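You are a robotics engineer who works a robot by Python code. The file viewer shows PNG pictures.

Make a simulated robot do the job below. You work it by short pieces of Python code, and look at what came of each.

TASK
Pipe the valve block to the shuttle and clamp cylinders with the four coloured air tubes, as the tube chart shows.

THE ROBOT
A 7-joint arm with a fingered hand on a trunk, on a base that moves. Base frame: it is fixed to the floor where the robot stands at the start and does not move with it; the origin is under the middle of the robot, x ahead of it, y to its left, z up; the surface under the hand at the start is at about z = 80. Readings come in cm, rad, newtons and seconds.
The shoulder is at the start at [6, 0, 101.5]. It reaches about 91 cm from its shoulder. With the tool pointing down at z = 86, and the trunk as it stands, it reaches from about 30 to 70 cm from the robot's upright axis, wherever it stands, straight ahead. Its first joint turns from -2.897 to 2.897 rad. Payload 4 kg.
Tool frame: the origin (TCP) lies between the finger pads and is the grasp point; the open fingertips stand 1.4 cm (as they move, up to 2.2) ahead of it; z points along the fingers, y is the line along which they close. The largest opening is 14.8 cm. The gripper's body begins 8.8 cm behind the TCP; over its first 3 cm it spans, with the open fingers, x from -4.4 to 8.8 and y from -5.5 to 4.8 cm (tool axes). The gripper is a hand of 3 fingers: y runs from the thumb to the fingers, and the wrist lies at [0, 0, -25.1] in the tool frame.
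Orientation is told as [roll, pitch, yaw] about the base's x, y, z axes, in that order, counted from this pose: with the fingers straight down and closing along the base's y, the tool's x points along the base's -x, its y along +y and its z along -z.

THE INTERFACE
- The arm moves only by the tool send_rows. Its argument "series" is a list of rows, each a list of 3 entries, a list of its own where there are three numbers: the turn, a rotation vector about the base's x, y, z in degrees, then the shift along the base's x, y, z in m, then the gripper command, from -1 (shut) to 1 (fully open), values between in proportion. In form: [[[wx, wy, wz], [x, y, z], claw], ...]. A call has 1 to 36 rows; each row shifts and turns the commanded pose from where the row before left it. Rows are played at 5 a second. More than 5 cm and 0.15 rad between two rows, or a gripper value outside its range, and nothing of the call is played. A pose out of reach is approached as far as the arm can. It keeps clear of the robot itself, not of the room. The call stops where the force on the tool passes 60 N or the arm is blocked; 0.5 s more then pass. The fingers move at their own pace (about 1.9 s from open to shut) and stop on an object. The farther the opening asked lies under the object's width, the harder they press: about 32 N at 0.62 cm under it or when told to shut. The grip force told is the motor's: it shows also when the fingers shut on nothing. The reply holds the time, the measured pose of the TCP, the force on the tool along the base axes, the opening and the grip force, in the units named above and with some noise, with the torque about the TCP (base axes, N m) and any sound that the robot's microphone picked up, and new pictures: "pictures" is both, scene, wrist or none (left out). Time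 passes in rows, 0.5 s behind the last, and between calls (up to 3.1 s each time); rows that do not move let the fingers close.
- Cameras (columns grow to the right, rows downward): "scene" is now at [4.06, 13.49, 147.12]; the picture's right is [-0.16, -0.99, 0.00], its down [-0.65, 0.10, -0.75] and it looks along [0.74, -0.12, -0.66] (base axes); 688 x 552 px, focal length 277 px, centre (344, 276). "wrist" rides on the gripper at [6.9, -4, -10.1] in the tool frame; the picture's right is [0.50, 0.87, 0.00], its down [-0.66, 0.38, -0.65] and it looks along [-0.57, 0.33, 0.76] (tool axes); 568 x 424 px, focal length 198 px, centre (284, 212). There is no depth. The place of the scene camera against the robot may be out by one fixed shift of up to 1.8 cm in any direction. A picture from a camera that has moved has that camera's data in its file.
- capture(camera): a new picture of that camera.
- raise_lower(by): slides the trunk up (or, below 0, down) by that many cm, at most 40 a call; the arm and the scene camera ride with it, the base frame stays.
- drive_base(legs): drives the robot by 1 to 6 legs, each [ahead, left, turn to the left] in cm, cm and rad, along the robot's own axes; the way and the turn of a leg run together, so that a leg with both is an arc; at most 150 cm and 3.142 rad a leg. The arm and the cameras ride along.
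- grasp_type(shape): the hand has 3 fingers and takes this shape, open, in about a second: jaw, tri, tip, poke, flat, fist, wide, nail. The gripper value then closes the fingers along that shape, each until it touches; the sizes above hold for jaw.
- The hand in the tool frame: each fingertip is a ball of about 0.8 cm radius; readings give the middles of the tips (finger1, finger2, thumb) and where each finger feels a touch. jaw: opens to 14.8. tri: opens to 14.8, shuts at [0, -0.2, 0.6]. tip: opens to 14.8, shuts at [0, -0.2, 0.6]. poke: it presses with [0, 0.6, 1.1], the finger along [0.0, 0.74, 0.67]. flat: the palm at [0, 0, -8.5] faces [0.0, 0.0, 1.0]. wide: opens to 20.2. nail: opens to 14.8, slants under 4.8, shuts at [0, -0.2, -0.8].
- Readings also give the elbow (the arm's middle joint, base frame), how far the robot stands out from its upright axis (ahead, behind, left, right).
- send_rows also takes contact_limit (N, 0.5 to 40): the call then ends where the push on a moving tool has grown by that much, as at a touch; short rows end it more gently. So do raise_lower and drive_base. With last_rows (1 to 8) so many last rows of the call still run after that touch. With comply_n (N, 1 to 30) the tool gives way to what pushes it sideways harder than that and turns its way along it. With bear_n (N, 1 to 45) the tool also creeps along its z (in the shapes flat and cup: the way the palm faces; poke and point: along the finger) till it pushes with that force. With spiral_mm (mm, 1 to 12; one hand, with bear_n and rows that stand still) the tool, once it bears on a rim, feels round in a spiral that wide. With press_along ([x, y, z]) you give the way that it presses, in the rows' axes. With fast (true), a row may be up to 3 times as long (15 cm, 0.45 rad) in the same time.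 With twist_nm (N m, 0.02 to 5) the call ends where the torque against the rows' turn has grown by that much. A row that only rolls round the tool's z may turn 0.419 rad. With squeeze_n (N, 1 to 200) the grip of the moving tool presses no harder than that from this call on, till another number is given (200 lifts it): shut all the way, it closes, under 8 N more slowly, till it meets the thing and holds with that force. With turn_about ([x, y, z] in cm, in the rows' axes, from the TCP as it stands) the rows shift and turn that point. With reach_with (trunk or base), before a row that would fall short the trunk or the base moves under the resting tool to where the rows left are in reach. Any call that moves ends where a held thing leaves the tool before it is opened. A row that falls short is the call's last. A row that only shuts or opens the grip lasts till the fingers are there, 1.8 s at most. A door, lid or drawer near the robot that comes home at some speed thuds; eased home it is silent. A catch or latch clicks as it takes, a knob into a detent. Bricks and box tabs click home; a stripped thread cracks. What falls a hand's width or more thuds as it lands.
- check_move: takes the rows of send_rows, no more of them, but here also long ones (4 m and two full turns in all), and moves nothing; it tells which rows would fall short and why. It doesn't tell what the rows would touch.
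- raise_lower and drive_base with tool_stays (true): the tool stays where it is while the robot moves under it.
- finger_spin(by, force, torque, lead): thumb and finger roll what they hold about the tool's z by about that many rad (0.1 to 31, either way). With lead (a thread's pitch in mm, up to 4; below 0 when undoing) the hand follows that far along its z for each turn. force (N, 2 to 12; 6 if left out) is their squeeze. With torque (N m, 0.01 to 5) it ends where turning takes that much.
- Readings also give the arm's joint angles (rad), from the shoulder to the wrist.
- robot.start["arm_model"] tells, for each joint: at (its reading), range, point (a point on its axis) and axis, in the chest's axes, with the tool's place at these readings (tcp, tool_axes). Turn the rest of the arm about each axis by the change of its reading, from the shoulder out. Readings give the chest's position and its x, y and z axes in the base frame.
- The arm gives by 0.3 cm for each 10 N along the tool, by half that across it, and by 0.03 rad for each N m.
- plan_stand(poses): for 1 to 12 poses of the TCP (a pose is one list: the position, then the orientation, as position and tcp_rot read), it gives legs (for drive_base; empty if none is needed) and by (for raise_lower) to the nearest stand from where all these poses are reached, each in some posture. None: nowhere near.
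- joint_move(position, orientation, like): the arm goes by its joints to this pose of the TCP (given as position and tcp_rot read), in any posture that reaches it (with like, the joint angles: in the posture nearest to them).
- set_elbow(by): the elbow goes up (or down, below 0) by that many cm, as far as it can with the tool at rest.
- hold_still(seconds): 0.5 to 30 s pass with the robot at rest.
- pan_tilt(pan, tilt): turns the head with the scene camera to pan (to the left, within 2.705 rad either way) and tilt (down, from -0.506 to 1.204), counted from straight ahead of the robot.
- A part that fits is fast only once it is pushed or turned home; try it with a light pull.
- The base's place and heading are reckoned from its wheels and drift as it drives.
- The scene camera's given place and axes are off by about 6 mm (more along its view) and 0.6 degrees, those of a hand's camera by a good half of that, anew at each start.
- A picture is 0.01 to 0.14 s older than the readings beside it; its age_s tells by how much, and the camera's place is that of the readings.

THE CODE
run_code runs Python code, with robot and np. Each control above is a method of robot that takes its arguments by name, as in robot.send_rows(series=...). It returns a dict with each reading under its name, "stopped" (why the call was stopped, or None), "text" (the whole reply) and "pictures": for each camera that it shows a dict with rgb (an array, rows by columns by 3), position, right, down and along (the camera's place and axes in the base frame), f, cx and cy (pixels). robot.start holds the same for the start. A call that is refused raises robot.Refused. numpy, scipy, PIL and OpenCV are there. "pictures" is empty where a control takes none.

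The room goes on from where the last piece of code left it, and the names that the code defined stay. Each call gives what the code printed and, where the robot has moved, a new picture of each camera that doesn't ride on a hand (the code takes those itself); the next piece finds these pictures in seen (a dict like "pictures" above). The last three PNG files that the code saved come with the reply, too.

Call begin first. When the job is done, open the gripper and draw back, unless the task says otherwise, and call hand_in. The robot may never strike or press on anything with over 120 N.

Request:
begin()

```text
The code runs in /workdir/runs/start0.
clock: 0.0
position: [37.88, -2.91, 115.29]
tcp_rot: [0.0, -0.001, -0.001]
force: [0.1, 0.5, 0.0]
wrist_torque: [-0.01, -0.04, 0.02]
grip_width: 14.78
finger_force: 0.1
shape: jaw
fingertips: [[7.08, 4.11, 0.62], [-7.11, 4.07, 0.61], [0.0, -8.18, 0.58]]
joint angles: [-0.237, -0.12, -0.29, 1.644, -0.035, 1.614, -1.623]
elbow: [5.79, -1.01, 135.38]
trunk travel left (down, up): [-45.0, 14.0]
robot x, y, heading: [-0.16, 0.09, 0.001]
stands out: [46.0, 28.5, 32.5, 26.1]
chest position: [-0.02, 0.07, 101.52]
chest axes: [[1.0, 0.0, 0.0], [0.0, 1.0, -0.0001], [0.0, 0.0001, 1.0]]
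head pan, tilt: [-0.159, 0.724]
at 0 s; pictures: scene
```

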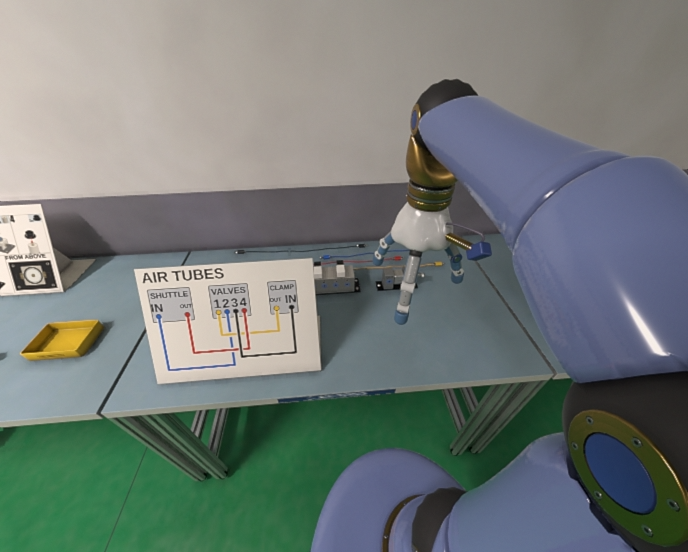

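```python
from PIL import Image
import cv2
print(robot.start.keys())
print(robot.start['arm_model'])
r=robot.capture(camera='wrist')
print(r['text'])
p=r['pictures']['wrist']
print({k:v for k,v in p.items() if k!='rgb'})
Image.fromarray(p['rgb']).resize((1136,848),Image.LANCZOS).save('w.png')
s=robot.start['pictures']['scene']
print({k:v for k,v in s.items() if k!='rgb'})
Image.fromarray(s['rgb'][220:400,120:500]).resize((380*4,180*4),Image.LANCZOS).save('s.png')
```

```text
dict_keys(['stopped', 'text', 'clock', 'position', 'tcp_rot', 'force', 'wrist_torque', 'grip_width', 'finger_force', 'shape', 'fingertips', 'joint angles', 'elbow', 'trunk travel left (down, up)', 'robot x, y, heading', 'stands out', 'chest position', 'chest axes', 'head pan, tilt', 'pictures', 'arm_model'])
{'at': [-0.23754, -0.12095, -0.28972, 1.64393, -0.03456, 1.61373, -1.62246], 'range': [[-2.86234, 2.86234], [-1.46608, 2.05949], [-2.56563, 2.56563], [0.03491, 2.56563], [-2.86234, 2.86234], [-2.00713, 2.00713], [-3.00197, 3.00197]], 'point': [[6.0, -0.01, -16.17], [6.0, -0.01, 0.02], [4.82, -0.29, 10.04], [5.67, -1.16, 33.86], [15.84, -1.81, 37.94], [37.78, -2.95, 38.88], [37.78, -2.95, 31.88]], 'axis': [[0.0, 0.0001, -1.0], [-0.2353, 0.9719, 0.0001], [-0.1173, -0.0285, 0.9927], [0.0502, 0.9981, 0.0345], [0.9977, -0.0516, 0.0428], [0.0517, 0.9987, 0.0], [-0.0001, 0.0, -1.0]], 'slides': [False, False, False, False, False, False, False], 'tcp': [37.77, -2.95, 13.82], 'tool_axes': [[-1.0, 0.0, 0.0001], [0.0, 1.0, 0.0], [-0.0001, 0.0, -1.0]]}
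taken
{'position': array([ 30.83,  -6.99, 125.44]), 'right': array([-5.003e-01,  8.658e-01,  2.000e-04]), 'down': array([0.6558, 0.3787, 0.653 ]), 'along': array([ 0.5654,  0.3268, -0.7573]), 'f': 197.6, 'cx': 284.0, 'cy': 212.0, 'age_s': 0.11}
{'position': array([  4.06,  13.49, 147.12]), 'right': array([-1.584e-01, -9.874e-01,  1.000e-04]), 'down': array([-0.6546,  0.105 , -0.7487]), 'along': array([ 0.7392, -0.1186, -0.6629]), 'f': 276.6, 'cx': 344.0, 'cy': 276.0, 'age_s': 0.126}
at 0 s; pictures: w.png, s.png
```

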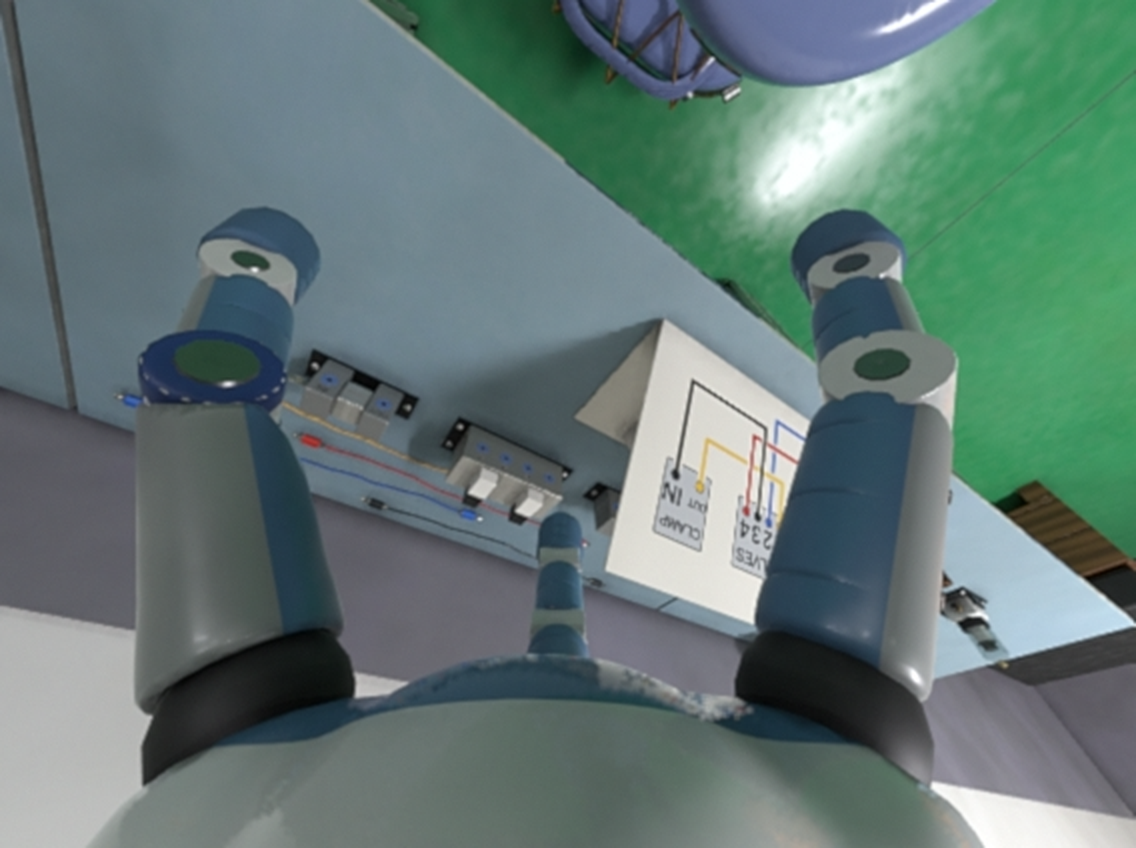

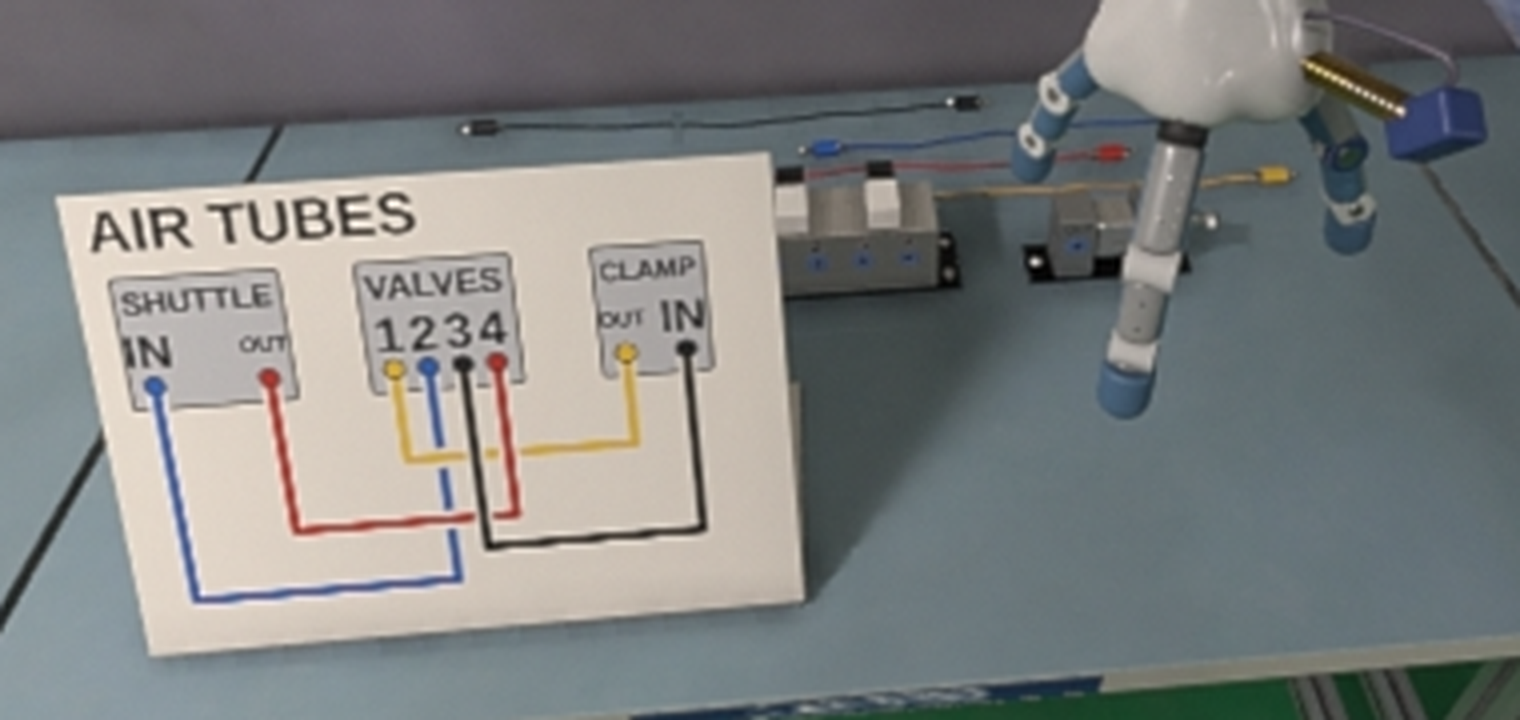

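```python
from scipy.spatial.transform import Rotation as Rot
np.set_printoptions(precision=2,suppress=True)
def ray(p,u,v):
    d=np.array(p['along'])+np.array(p['right'])*(u-p['cx'])/p['f']+np.array(p['down'])*(v-p['cy'])/p['f']
    return np.array(p['position'],float),d/np.linalg.norm(d)
def onz(p,u,v,z=80):
    o,d=ray(p,u,v); return o+d*(z-o[2])/d[2]
def proj(p,X):
    d=np.array(X,float)-np.array(p['position'])
    z=d@np.array(p['along'])
    return np.array([p['cx']+p['f']*(d@np.array(p['right']))/z,p['cy']+p['f']*(d@np.array(p['down']))/z])
def tri(obs):
    A=np.zeros((3,3));b=np.zeros(3)
    for p,u,v in obs:
        o,d=ray(p,u,v);M=np.eye(3)-np.outer(d,d);A+=M;b+=M@o
    X=np.linalg.solve(A,b)
    return X,[proj(p,X)-np.array([u,v]) for p,u,v in obs]
s0=s; w0=p
def S(u,v): return (120+u/4,220+v/4)
for n,(u,v) in dict(chartBL=(150,655),chartBR=(803,600),blk1=(480,128),blk2=(965,102),blue1=(822,148),red2=(1112,152),yel2=(1275,175),vbaseR=(962,287),clampL=(1028,282),clampR=(1190,270),edge=(1100,685),back=(700,105)).items():
    print(n,onz(s0,*S(u,v)))
for n,(u,v) in dict(chartBR=(663,320),chartback=(575,417),vb1=(460,420),vb2=(572,470),cl1=(315,350),cl2=(418,398),sh=(600,483),blue=(128,400),red=(308,440),blue1=(468,514),blk=(375,503),blk1=(597,582)).items():
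    print(n,onz(w0,u/2,v/2))
print(tri([(s0,*S(772,153)),(w0,607/2,571/2)]))
print(tri([(s0,*S(803,600)),(w0,663/2,320/2)]))
print(tri([(s0,*S(908,257)),(w0,484/2,448/2)]))
print(tri([(s0,*S(1077,245)),(w0,384/2,404/2)]))
```

```text
chartBL [45.61 54.84 80.  ]
chartBR [42.84 13.5  80.  ]
blk1 [100.09  40.83  80.  ]
blk2 [96.76 -8.69 80.  ]
blue1 [91.3   6.93 80.  ]
red2 [ 86.12 -21.29  80.  ]
yel2 [ 80.16 -35.7   80.  ]
vbaseR [69.94 -2.83 80.  ]
clampL [69.64 -8.58 80.  ]
clampR [ 68.85 -22.93  80.  ]
edge [34.17 -4.2  80.  ]
back [100.6   18.68  80.  ]
chartBR [44.16 14.3  80.  ]
chartback [63.04 12.83 80.  ]
vb1 [72.2  -1.85 80.  ]
vb2 [73.29 18.33 80.  ]
cl1 [ 70.24 -22.4   80.  ]
cl2 [71.26 -8.51 80.  ]
sh [73.72 24.24 80.  ]
blue [ 92.54 -44.62  80.  ]
red [ 88.09 -21.13  80.  ]
blue1 [93.64  7.49 80.  ]
blk [99.03 -8.46 80.  ]
blk1 [103.25  42.62  80.  ]
(array([ 57.15,  12.47, 106.96]), [array([-0.03, -2.34]), array([ 1.1 , -3.06])])
(array([43.53, 13.82, 80.03]), [array([-1.48, -2.22]), array([ 0.1 , -2.92])])
(array([69.66,  2.1 , 85.38]), [array([-0.41, -1.89]), array([ 0.65, -2.17])])
(array([ 68.6 , -11.85,  85.58]), [array([-0.52, -1.73]), array([ 0.56, -2.27])])
at 0 s; pictures: none, as the robot has not moved
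```

```python
ims=[]
for pan,tilt in [(0,1.2),(0.7,0.7),(-0.8,0.8),(0.1,0.6)]:
    r=robot.pan_tilt(pan=pan,tilt=tilt)
    ims.append(r['pictures']['scene'])
print(r['text'])
Image.fromarray(np.vstack([np.hstack([ims[0]['rgb'],ims[1]['rgb']]),np.hstack([ims[2]['rgb'],ims[3]['rgb']])])).save('a.png')
for i in ims: print(i['position'])
```

```text
clock: 6.4
position: [37.89, -2.91, 115.29]
tcp_rot: [0.0, -0.001, -0.001]
force: [-0.3, 0.2, -0.9]
wrist_torque: [0.0, -0.01, -0.01]
grip_width: 14.78
finger_force: 0.1
shape: jaw
fingertips: [[7.08, 4.11, 0.62], [-7.11, 4.07, 0.61], [0.0, -8.18, 0.58]]
joint angles: [-0.237, -0.12, -0.29, 1.644, -0.035, 1.614, -1.623]
elbow: [5.79, -1.01, 135.38]
trunk travel left (down, up): [-45.0, 14.0]
robot x, y, heading: [-0.16, 0.09, 0.001]
stands out: [46.0, 28.5, 33.4, 26.1]
chest position: [-0.02, 0.07, 101.52]
chest axes: [[1.0, 0.0, 0.0], [0.0, 1.0, -0.0001], [0.0, 0.0001, 1.0]]
head pan, tilt: [0.098, 0.602]
[  0.45  15.11 143.09]
[  1.91  21.74 147.38]
[  0.79   8.13 146.38]
[  4.75  16.16 148.41]
at 6 s; pictures: scene, a.png
```

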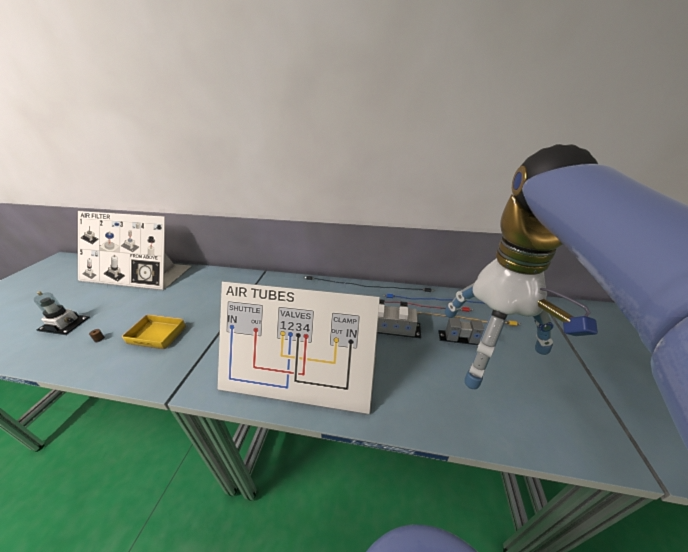

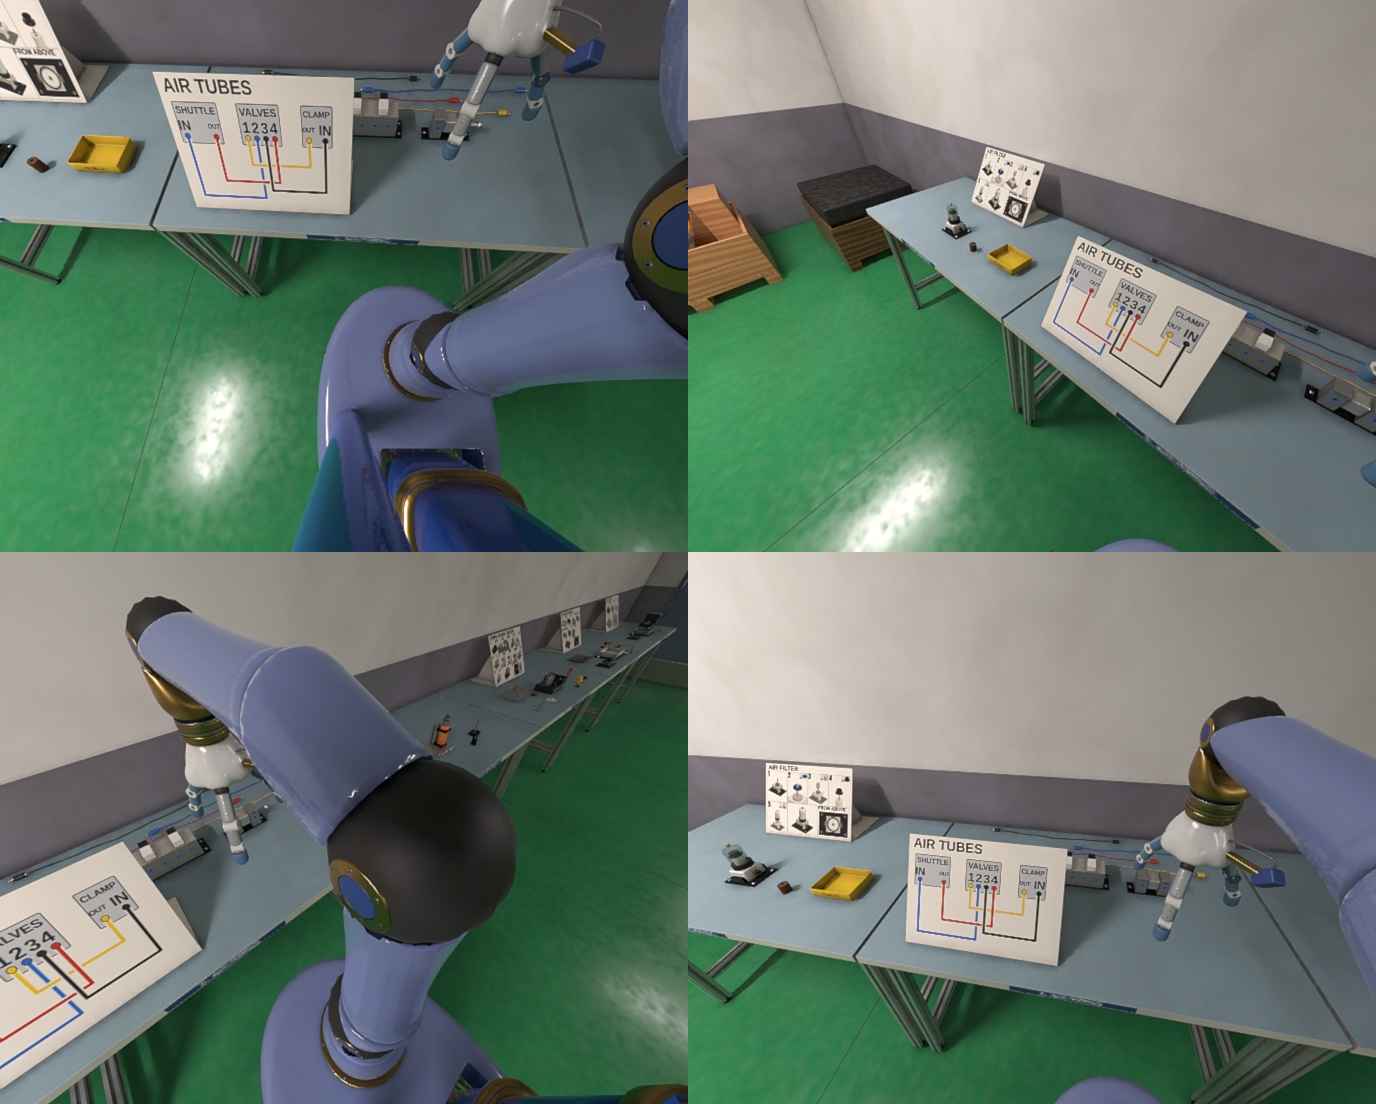

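```python
R0=np.diag([-1.,1,-1])
def RR(rot): return Rot.from_euler('xyz',rot).as_matrix()@R0
def rpy(R): return Rot.from_matrix(R@R0).as_euler('xyz')
def Rz(a): return Rot.from_euler('z',a,degrees=True).as_matrix()
def Ry(a): return Rot.from_euler('y',a,degrees=True).as_matrix()
def Rx(a): return Rot.from_euler('x',a,degrees=True).as_matrix()
G={'r':r,'grip':1.0}
def upd(r):
    if 'position' in r: G['r']=r
    return r
def P(): return np.array(G['r']['position'],float)
def Rc(): return RR(G['r']['tcp_rot'])
def brief(r=None):
    r=r or G['r']
    print('t',r.get('clock'),'pos',r['position'],'rot',r['tcp_rot'],'F',r['force'],'T',r['wrist_torque'],'w',r['grip_width'],'ff',r['finger_force'],'stop',r['stopped'])
    ex=[k for k in r if k not in ('stopped','text','clock','position','tcp_rot','force','wrist_torque','grip_width','finger_force','shape','fingertips','joint angles','elbow','trunk travel left (down, up)','robot x, y, heading','stands out','chest position','chest axes','head pan, tilt','pictures')]
    for k in ex: print('   ',k,r[k])
def mkrows(p0,Ra,p1,Rb,grip,step=3.0,astep=0.12):
    d=np.array(p1,float)-p0
    w=Rot.from_matrix(Rb@Ra.T).as_rotvec()
    n=int(max(1,np.ceil(np.linalg.norm(d)/step),np.ceil(np.linalg.norm(w)/astep)))
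    return [[list(map(float,np.degrees(w)/n)),list(map(float,d/100/n)),float(grip)] for _ in range(n)]
def send(rows,**k):
    r=upd(robot.send_rows(series=rows,**k)); G['grip']=rows[-1][2]; return r
def move(p=None,R=None,grip=None,step=3.0,astep=0.12,quiet=False,**k):
    p=P() if p is None else np.array(p,float); R=Rc() if R is None else R
    grip=G['grip'] if grip is None else grip
    rows=mkrows(P(),Rc(),p,R,grip,step,astep)
    while rows:
        r=send(rows[:36],**k); rows=rows[36:]
        if r['stopped']: break
    if not quiet or r['stopped']: brief(r)
    return r
def rel(d,grip=None,step=3.0,quiet=False,**k):
    grip=G['grip'] if grip is None else grip
    rows=mkrows(np.zeros(3),np.eye(3),d,np.eye(3),grip,step)
    while rows:
        r=send(rows[:36],**k); rows=rows[36:]
        if r['stopped']: break
    if not quiet or r['stopped']: brief(r)
    return r
def chk(p,R):
    w=Rot.from_matrix(R@Rc().T).as_rotvec()
    r=robot.check_move(series=[[list(map(float,np.degrees(w))),list(map(float,(np.array(p)-P())/100)),G['grip']]])
    print(r['text']); return r
def cap(cam='wrist'): return robot.capture(camera=cam)['pictures'][cam]
def show(p,name='w.png',k=2,box=None,marks=None):
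    im=p['rgb']; x0=y0=0
    if box: x0,y0,x1,y1=box; im=im[y0:y1,x0:x1]
    im=cv2.resize(np.ascontiguousarray(im),None,fx=k,fy=k,interpolation=cv2.INTER_CUBIC)
    for X in (marks or []):
        u,v=proj(p,X); cv2.drawMarker(im,(int(round((u-x0)*k)),int(round((v-y0)*k))),(255,0,255),cv2.MARKER_CROSS,10,1)
    Image.fromarray(im).save(name)
r=upd(robot.raise_lower(by=10,tool_stays=True)); print(r['text'])
move([55,-8,108])
w1=cap(); show(w1)
```

```text
clock: 8.5
position: [37.82, -2.81, 115.13]
tcp_rot: [0.0, -0.001, -0.001]
force: [1.0, 0.9, -0.6]
wrist_torque: [0.0, 0.03, 0.0]
grip_width: 14.78
finger_force: 0.1
shape: jaw
fingertips: [[7.08, 4.11, 0.62], [-7.11, 4.07, 0.61], [0.0, -8.18, 0.58]]
joint angles: [-0.241, -0.12, -0.302, 1.953, -0.037, 1.306, -1.62]
elbow: [5.86, -1.5, 145.38]
trunk travel left (down, up): [-55.0, 4.0]
robot x, y, heading: [-0.16, 0.09, 0.001]
stands out: [46.1, 28.5, 33.4, 26.1]
chest position: [-0.02, 0.01, 111.49]
chest axes: [[1.0, 0.0, 0.0], [0.0, 1.0, 0.0], [0.0, 0.0, 1.0]]
head pan, tilt: [0.098, 0.602]
t 10.4 pos [54.91, -8.17, 108.2] rot [0.0, 0.003, 0.0] F [-0.2, 0.8, -0.1] T [-0.01, -0.01, -0.04] w 14.78 ff 0.1 stop None
    joints allow a turn about the tool's z of [5.411, -1.222]
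at 10 s; pictures: scene, w.png
```

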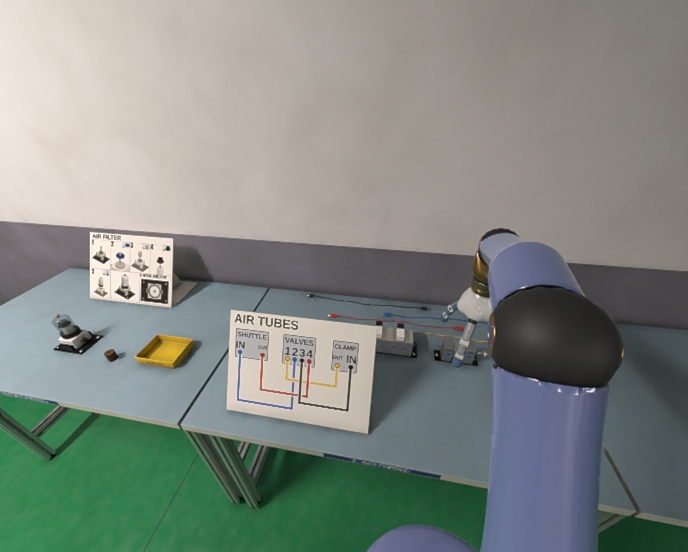

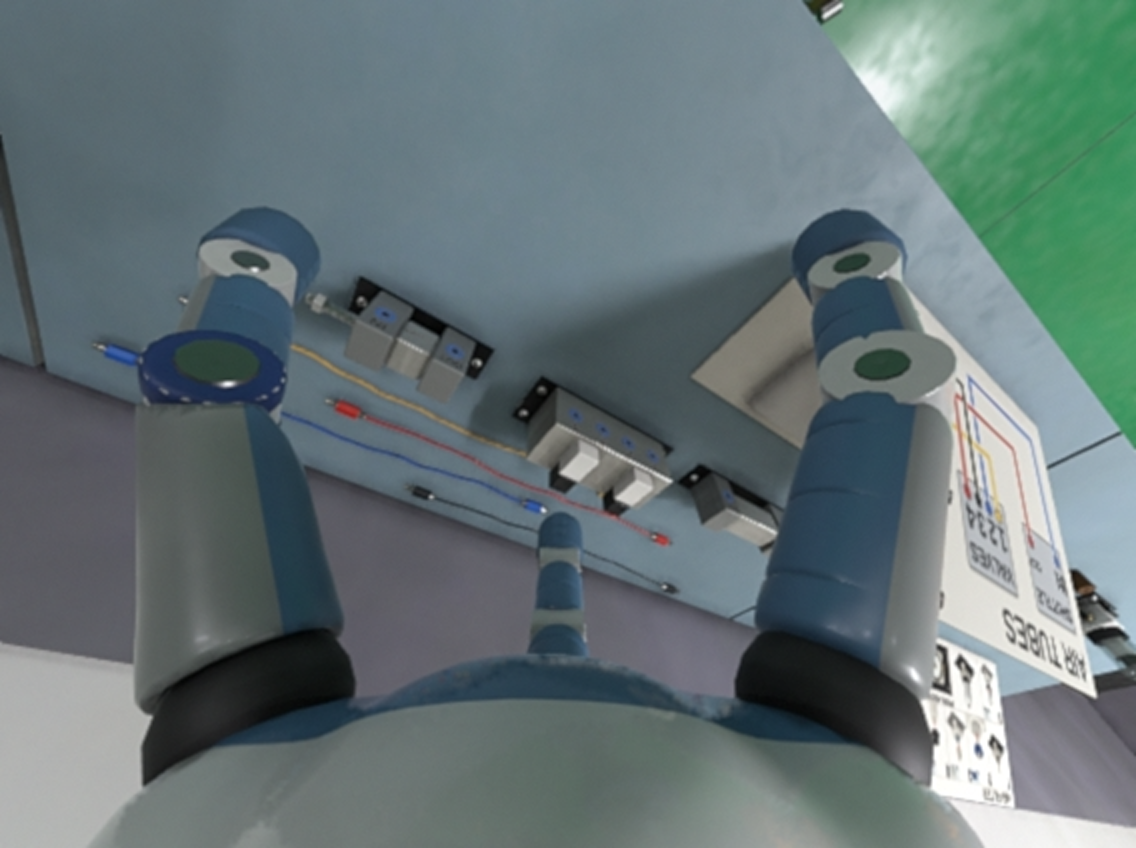

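```python
move([60,-14,97])
w2=cap(); show(w2,'w2.png')
move([62,-3,95],grip=0.6)
w3=cap(); show(w3,'w3.png')
print(G['r']['fingertips'])
```

```text
t 11.8 pos [60.06, -13.95, 97.14] rot [0.002, 0.002, 0.0] F [0.4, 0.6, 0.6] T [-0.04, 0.01, -0.01] w 14.78 ff 0.1 stop None
    joints allow a turn about the tool's z of [5.411, -1.571]
t 13.0 pos [62.13, -3.06, 94.75] rot [-0.002, 0.0, 0.0] F [-0.4, 0.9, -0.6] T [0.03, 0.0, 0.01] w 11.18 ff 0.1 stop None
    joints allow a turn about the tool's z of [5.236, -1.92]
[[5.38, 3.07, 0.57], [-5.42, 3.11, 0.6], [0.04, -6.59, 0.64]]
at 13 s; pictures: scene, w2.png, w3.png
```

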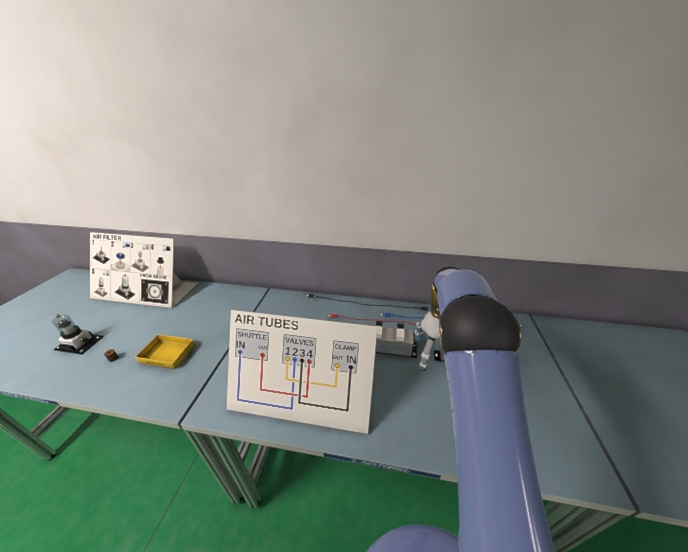

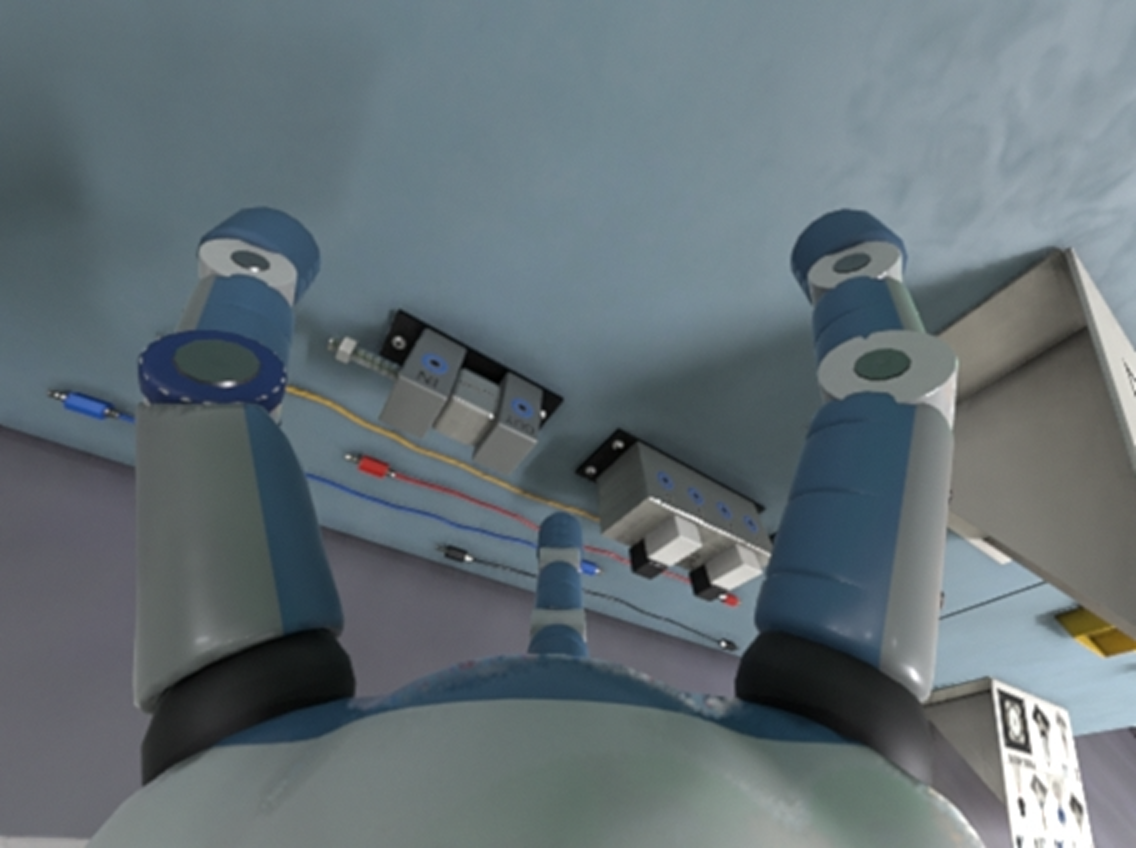

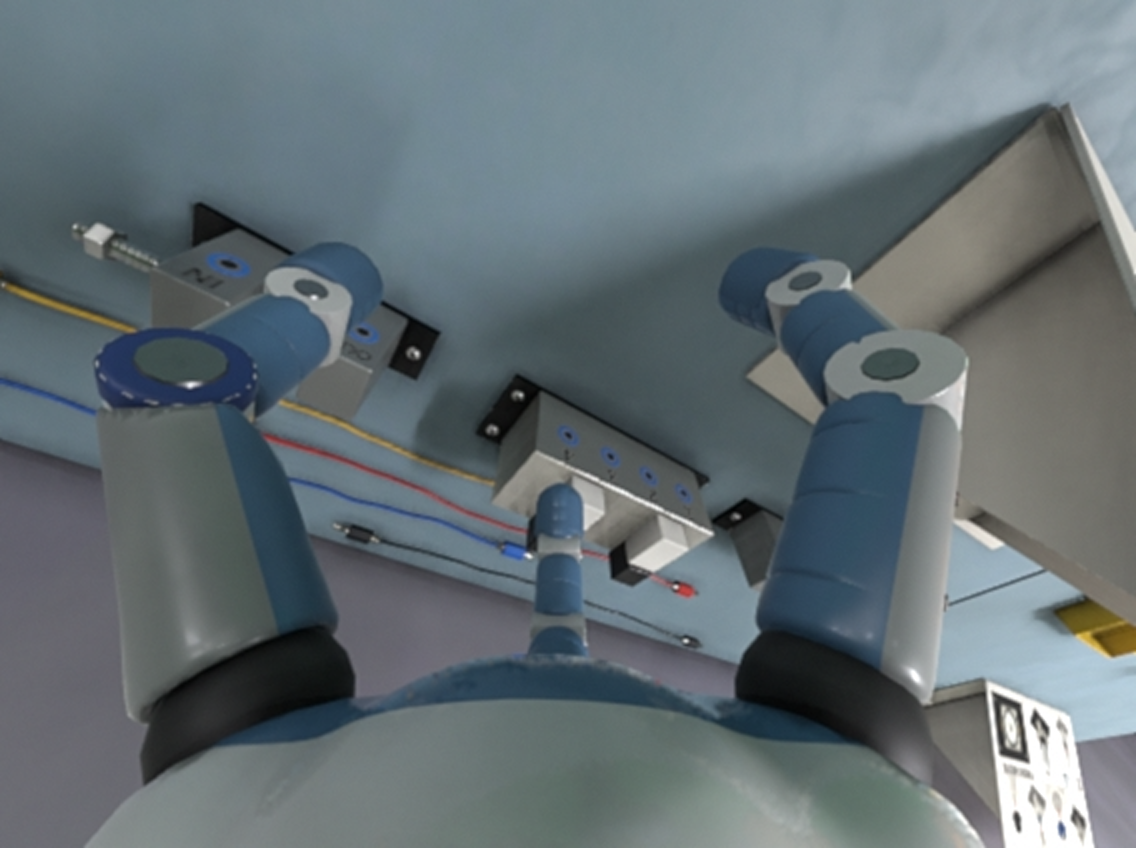

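```python
move([68,2,102],Rz(40)@R0,grip=1.0)
w4=cap(); show(w4,'w4.png')
move([70,12,104],Rz(60)@R0,grip=1.0)
w5=cap(); show(w5,'w5.png')
print(G['r']['text'])
```

```text
t 14.8 pos [67.85, 2.02, 102.0] rot [-0.002, 0.0, 0.701] F [0.2, 0.3, -0.9] T [0.01, 0.02, 0.01] w 14.77 ff 0.1 stop None
    joints allow a turn about the tool's z of [5.585, -0.873]
t 16.0 pos [69.45, 9.89, 103.37] rot [0.001, 0.001, 0.961] F [0.1, -0.7, 0.1] T [0.02, 0.0, 0.0] w 14.77 ff 0.0 stop None
    out of reach, approached as far as the arm can row 4 (row 4: the arm is stretched; short by 2.5 cm and 0.087 rad)
    joints allow a turn about the tool's z of [5.411, -0.524]
clock: 16.0
position: [69.45, 9.89, 103.37]
tcp_rot: [0.001, 0.001, 0.961]
force: [0.1, -0.7, 0.1]
wrist_torque: [0.02, 0.0, 0.0]
grip_width: 14.77
finger_force: 0.0
shape: jaw
fingertips: [[7.07, 4.08, 0.53], [-7.02, 4.12, 0.61], [0.02, -8.19, 0.58]]
joint angles: [-0.166, 1.229, -0.124, 0.168, 0.119, 1.747, -2.389]
elbow: [38.59, 5.22, 119.25]
out of reach, approached as far as the arm can: row 4 (row 4: the arm is stretched; short by 2.5 cm and 0.087 rad)
joints allow a turn about the tool's z of: [5.411, -0.524]
trunk travel left (down, up): [-55.0, 4.0]
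robot x, y, heading: [-0.16, 0.09, 0.001]
stands out: [77.3, 28.5, 33.4, 26.1]
chest position: [-0.1, 0.0, 111.41]
chest axes: [[1.0, 0.0, -0.0002], [0.0, 1.0, 0.0], [0.0002, 0.0, 1.0]]
head pan, tilt: [0.098, 0.602]
at 16 s; pictures: scene, w4.png, w5.png
```

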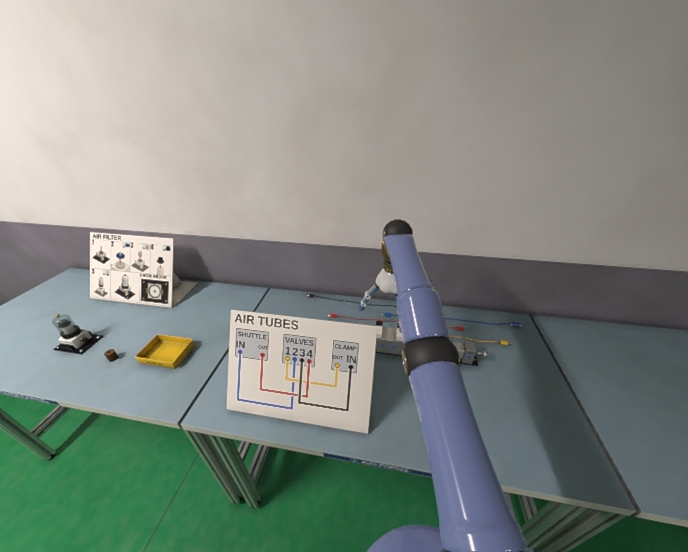

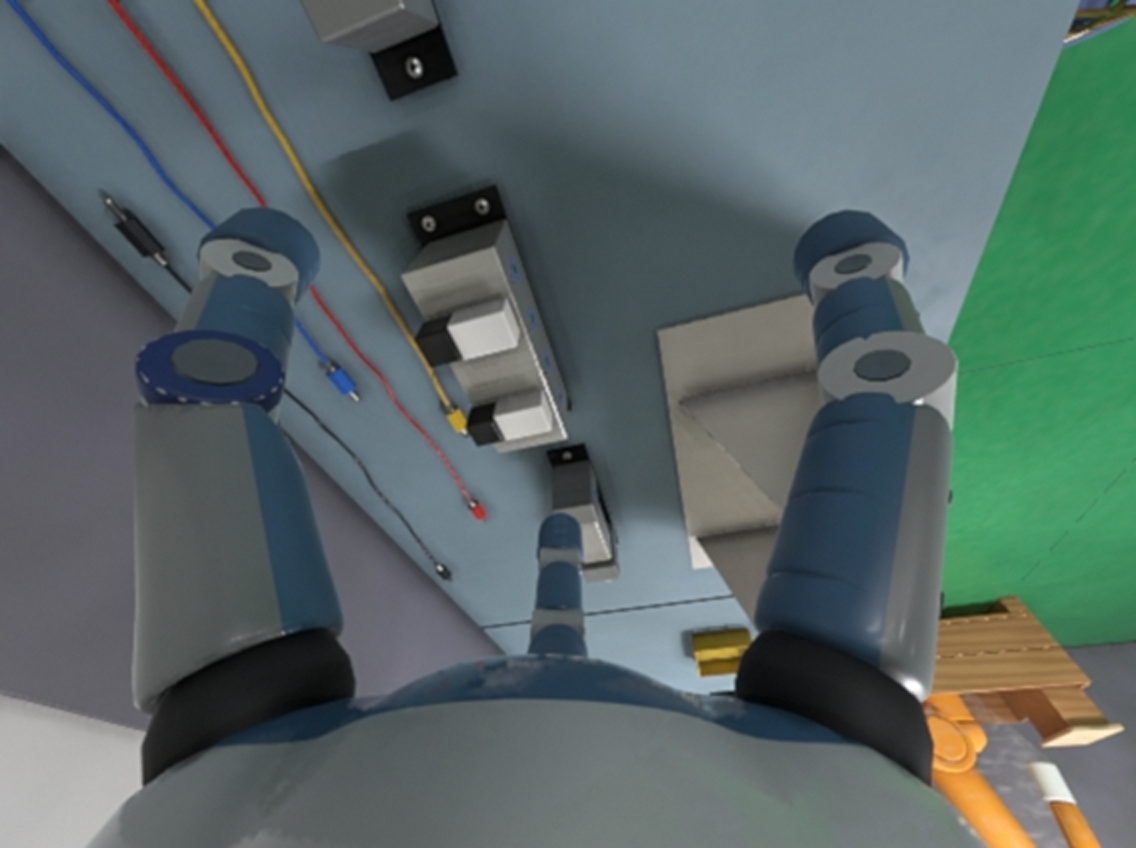

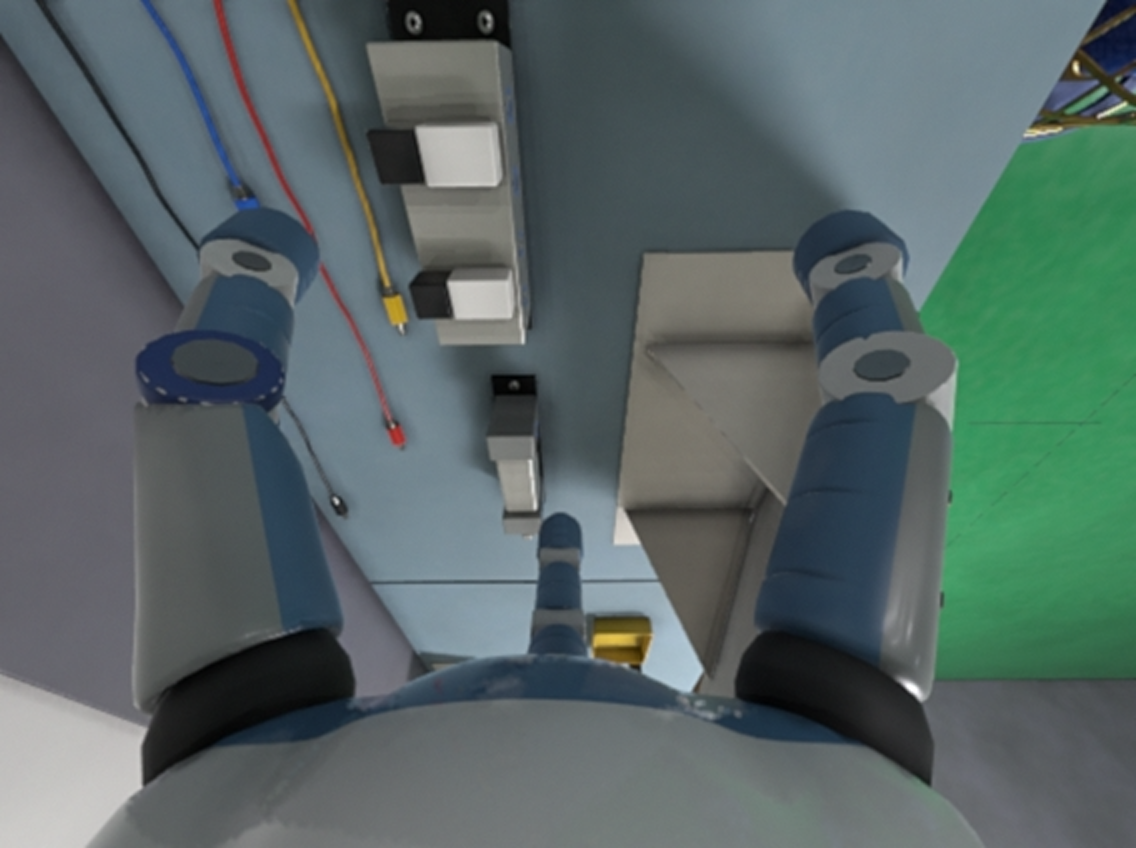

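```python
move([48,-22,104],Rz(-50)@R0,grip=1.0)
r=upd(robot.raise_lower(by=4,tool_stays=True))
move([42,-25,100],Rz(-170)@R0,grip=1.0)
move([42,-25,100],Ry(0)@Rz(-220)@R0,grip=1.0)
w6=cap(); show(w6,'w6.png')
print(G['r']['text'])
for pose in ([103,42,81,0,0,-np.pi/2],[99,-8,81,0,0,-np.pi/2],[93,7,81,0,0,-np.pi/2],[70,40,85,0,0,0]):
    try: print(robot.plan_stand(poses=[pose])['text'])
    except Exception as e: print(e)
```

```text
t 19.7 pos [47.93, -22.28, 104.23] rot [0.003, -0.002, -0.878] F [-0.3, 0.0, 0.5] T [-0.02, 0.03, 0.0] w 14.77 ff 0.0 stop None
    joints allow a turn about the tool's z of [5.061, -1.745]
t 24.9 pos [41.93, -24.95, 100.06] rot [0.005, 0.003, -2.97] F [0.3, -0.4, 0.2] T [0.01, 0.01, 0.04] w 14.77 ff 0.2 stop None
    joints allow a turn about the tool's z of [3.142, -4.712]
t 27.1 pos [42.07, -24.98, 99.87] rot [-0.005, -0.001, 2.445] F [-0.1, -0.7, -0.1] T [-0.02, -0.01, -0.01] w 14.77 ff 0.0 stop None
    joints allow a turn about the tool's z of [2.269, -5.585]
clock: 27.1
position: [42.07, -24.98, 99.87]
tcp_rot: [-0.005, -0.001, 2.445]
force: [-0.1, -0.7, -0.1]
wrist_torque: [-0.02, -0.01, -0.01]
grip_width: 14.77
finger_force: 0.0
shape: jaw
fingertips: [[7.07, 4.08, 0.53], [-7.02, 4.12, 0.61], [0.02, -8.19, 0.58]]
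joint angles: [-0.222, 0.766, -1.143, 1.878, 0.815, 1.061, 1.004]
elbow: [30.67, 1.89, 138.65]
joints allow a turn about the tool's z of: [2.269, -5.585]
trunk travel left (down, up): [-59.0, 0.0]
robot x, y, heading: [-0.16, 0.09, 0.001]
stands out: [52.8, 28.5, 33.4, 33.9]
chest position: [0.01, -0.02, 115.43]
chest axes: [[1.0, 0.0, -0.0001], [0.0, 1.0, 0.0], [0.0001, 0.0, 1.0]]
head pan, tilt: [0.098, 0.602]
legs: None
by: None
legs: [[37.5, -7.5, 0.0]]
by: 0.0
legs: [[37.5, -7.5, 0.0]]
by: 0.0
legs: [[22.5, 7.5, 0.0]]
by: 0.0
at 27 s; pictures: scene, w6.png
```

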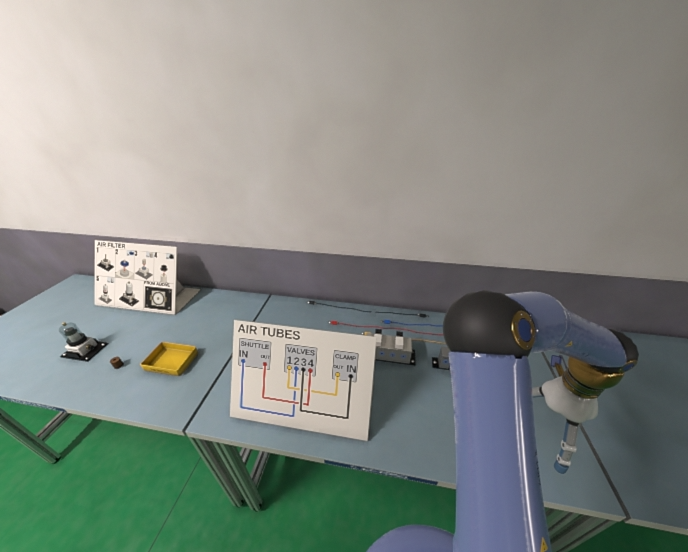

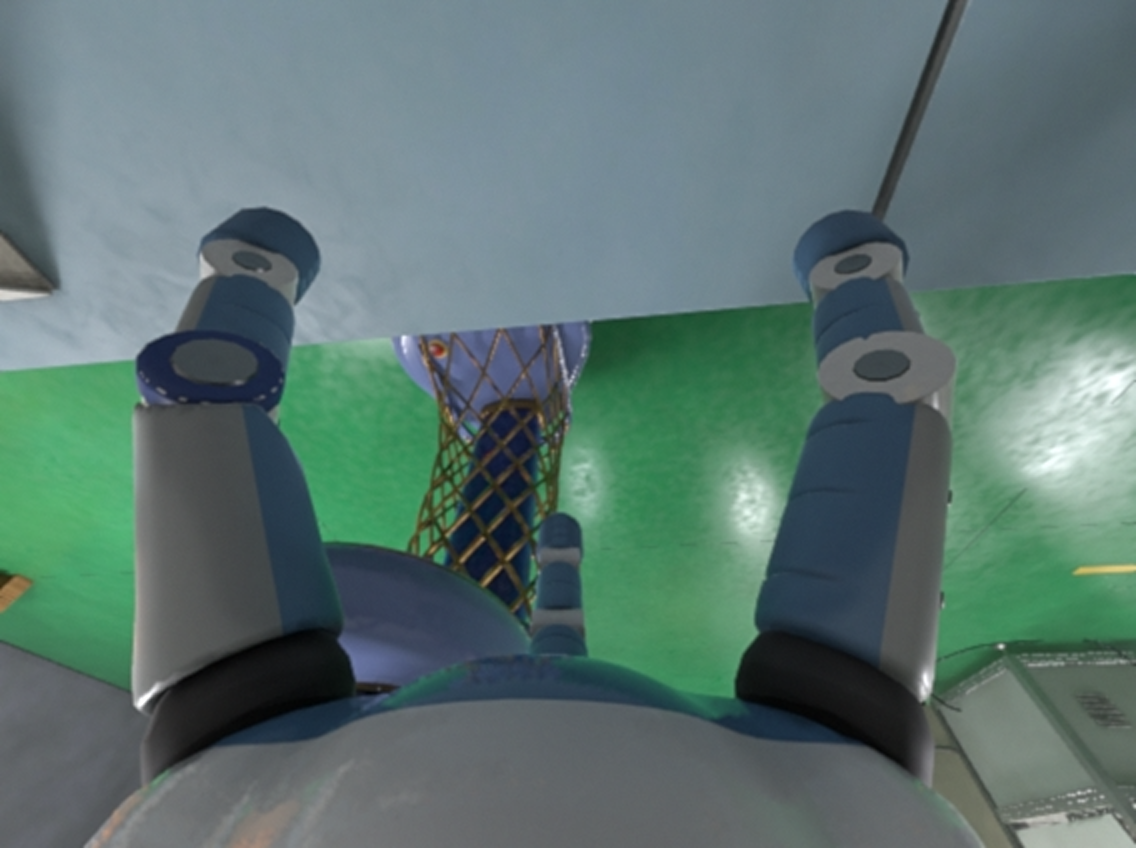

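```python
Rv=Rz(-50)@Ry(35)@Rz(-210)@R0
chk([28,-35,92],Rv)
move([28,-35,95],Rv)
w7=cap(); show(w7,'w7.png')
print(w7['position'],w7['along'])
```

```text
every row is in reach
fingertips at the last pose, as now bent (base frame): [[24.5, -41.9, 89.2], [23.5, -29.7, 96.3], [35.4, -32.8, 89.2]]
t 29.1 pos [28.04, -35.1, 94.97] rot [0.339, -0.527, 1.658] F [-0.2, 0.3, -0.3] T [0.03, 0.01, 0.0] w 14.77 ff 0.1 stop None
    joints allow a turn about the tool's z of [1.745, -5.76]
[ 35.87 -44.56  98.52] [-0.63  0.74 -0.24]
at 29 s; pictures: scene, w7.png
```

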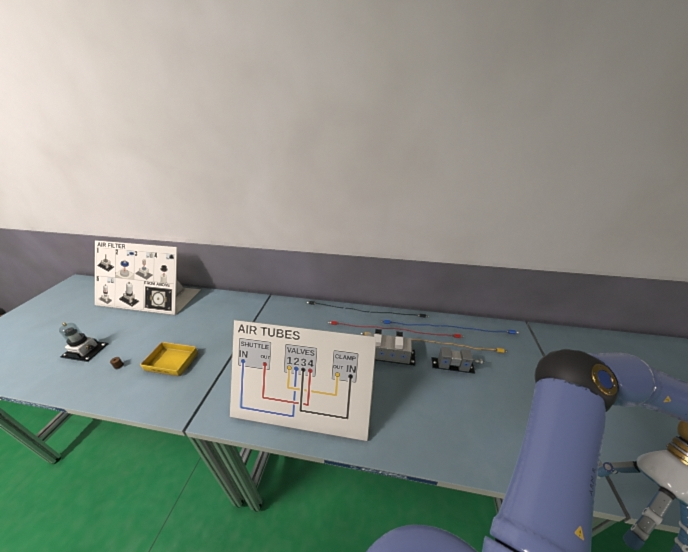

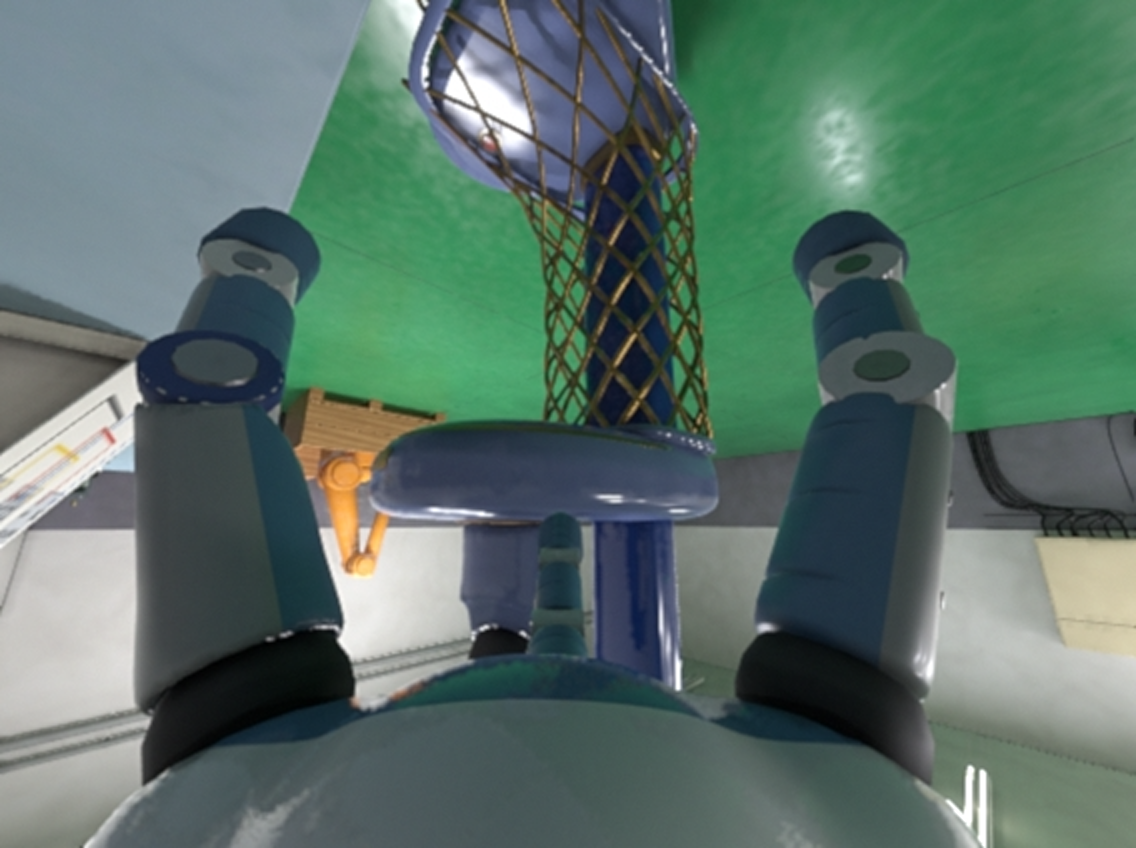

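```python
def ony(p,u,v,y):
    o,d=ray(p,u,v); return o+d*(y-o[1])/d[1]
def onx(p,u,v,x):
    o,d=ray(p,u,v); return o+d*(x-o[0])/d[0]
for n,(u,v),ys in [('shelf bottom',(500,421),(-14,-8,0)),('shelf front',(368,485),(0,5)),('shelf top',(500,522),(-12,0)),('front bottom',(400,437),(-5,0,5)),('lattice top',(545,420),(0,8)),('lattice mid',(543,280),(0,8)),('lattice',(520,200),(0,8,15)),('lattice low',(405,80),(0,8,15)),('col',(585,300),(0,))]:
    print(n,[ony(w7,u/2,v/2,y) for y in ys])
for (u,v) in [(0,370),(400,335),(800,302),(1130,273)]: print(onz(w6,u/2,v/2))
for (u,v) in [(370,0),(295,205)]: print(onz(w7,u/2,v/2))
```

```text
shelf bottom [array([ 18.19, -14.  ,  89.68]), array([14.72, -8.  , 87.95]), array([10.09,  0.  , 85.64])]
shelf front [array([25.18,  0.  , 94.94]), array([23.98,  5.  , 94.54])]
shelf top [array([ 16.55, -12.  ,  98.58]), array([ 9.43,  0.  , 98.61])]
front bottom [array([24.04, -5.  , 90.54]), array([22.54,  0.  , 89.53]), array([21.05,  5.  , 88.53])]
lattice top [array([ 2.69,  0.  , 84.25]), array([-3.27,  8.  , 81.69])]
lattice mid [array([ 3.57,  0.  , 61.68]), array([-2.23,  8.  , 55.06])]
lattice [array([ 8.34,  0.  , 49.54]), array([ 3.4 ,  8.  , 40.75]), array([-0.93, 15.  , 33.06])]
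lattice low [array([26.77,  0.  , 41.8 ]), array([25.14,  8.  , 31.62]), array([23.71, 15.  , 22.71])]
col [array([-5.39,  0.  , 61.65])]
[39.43 27.39 80.  ]
[36.55 -9.72 80.  ]
[ 33.87 -42.06  80.  ]
[ 32.04 -65.8   80.  ]
[ 34.79 -31.95  80.  ]
[ 35.61 -18.57  80.  ]
at 29 s; pictures: none, as the robot has not moved
```

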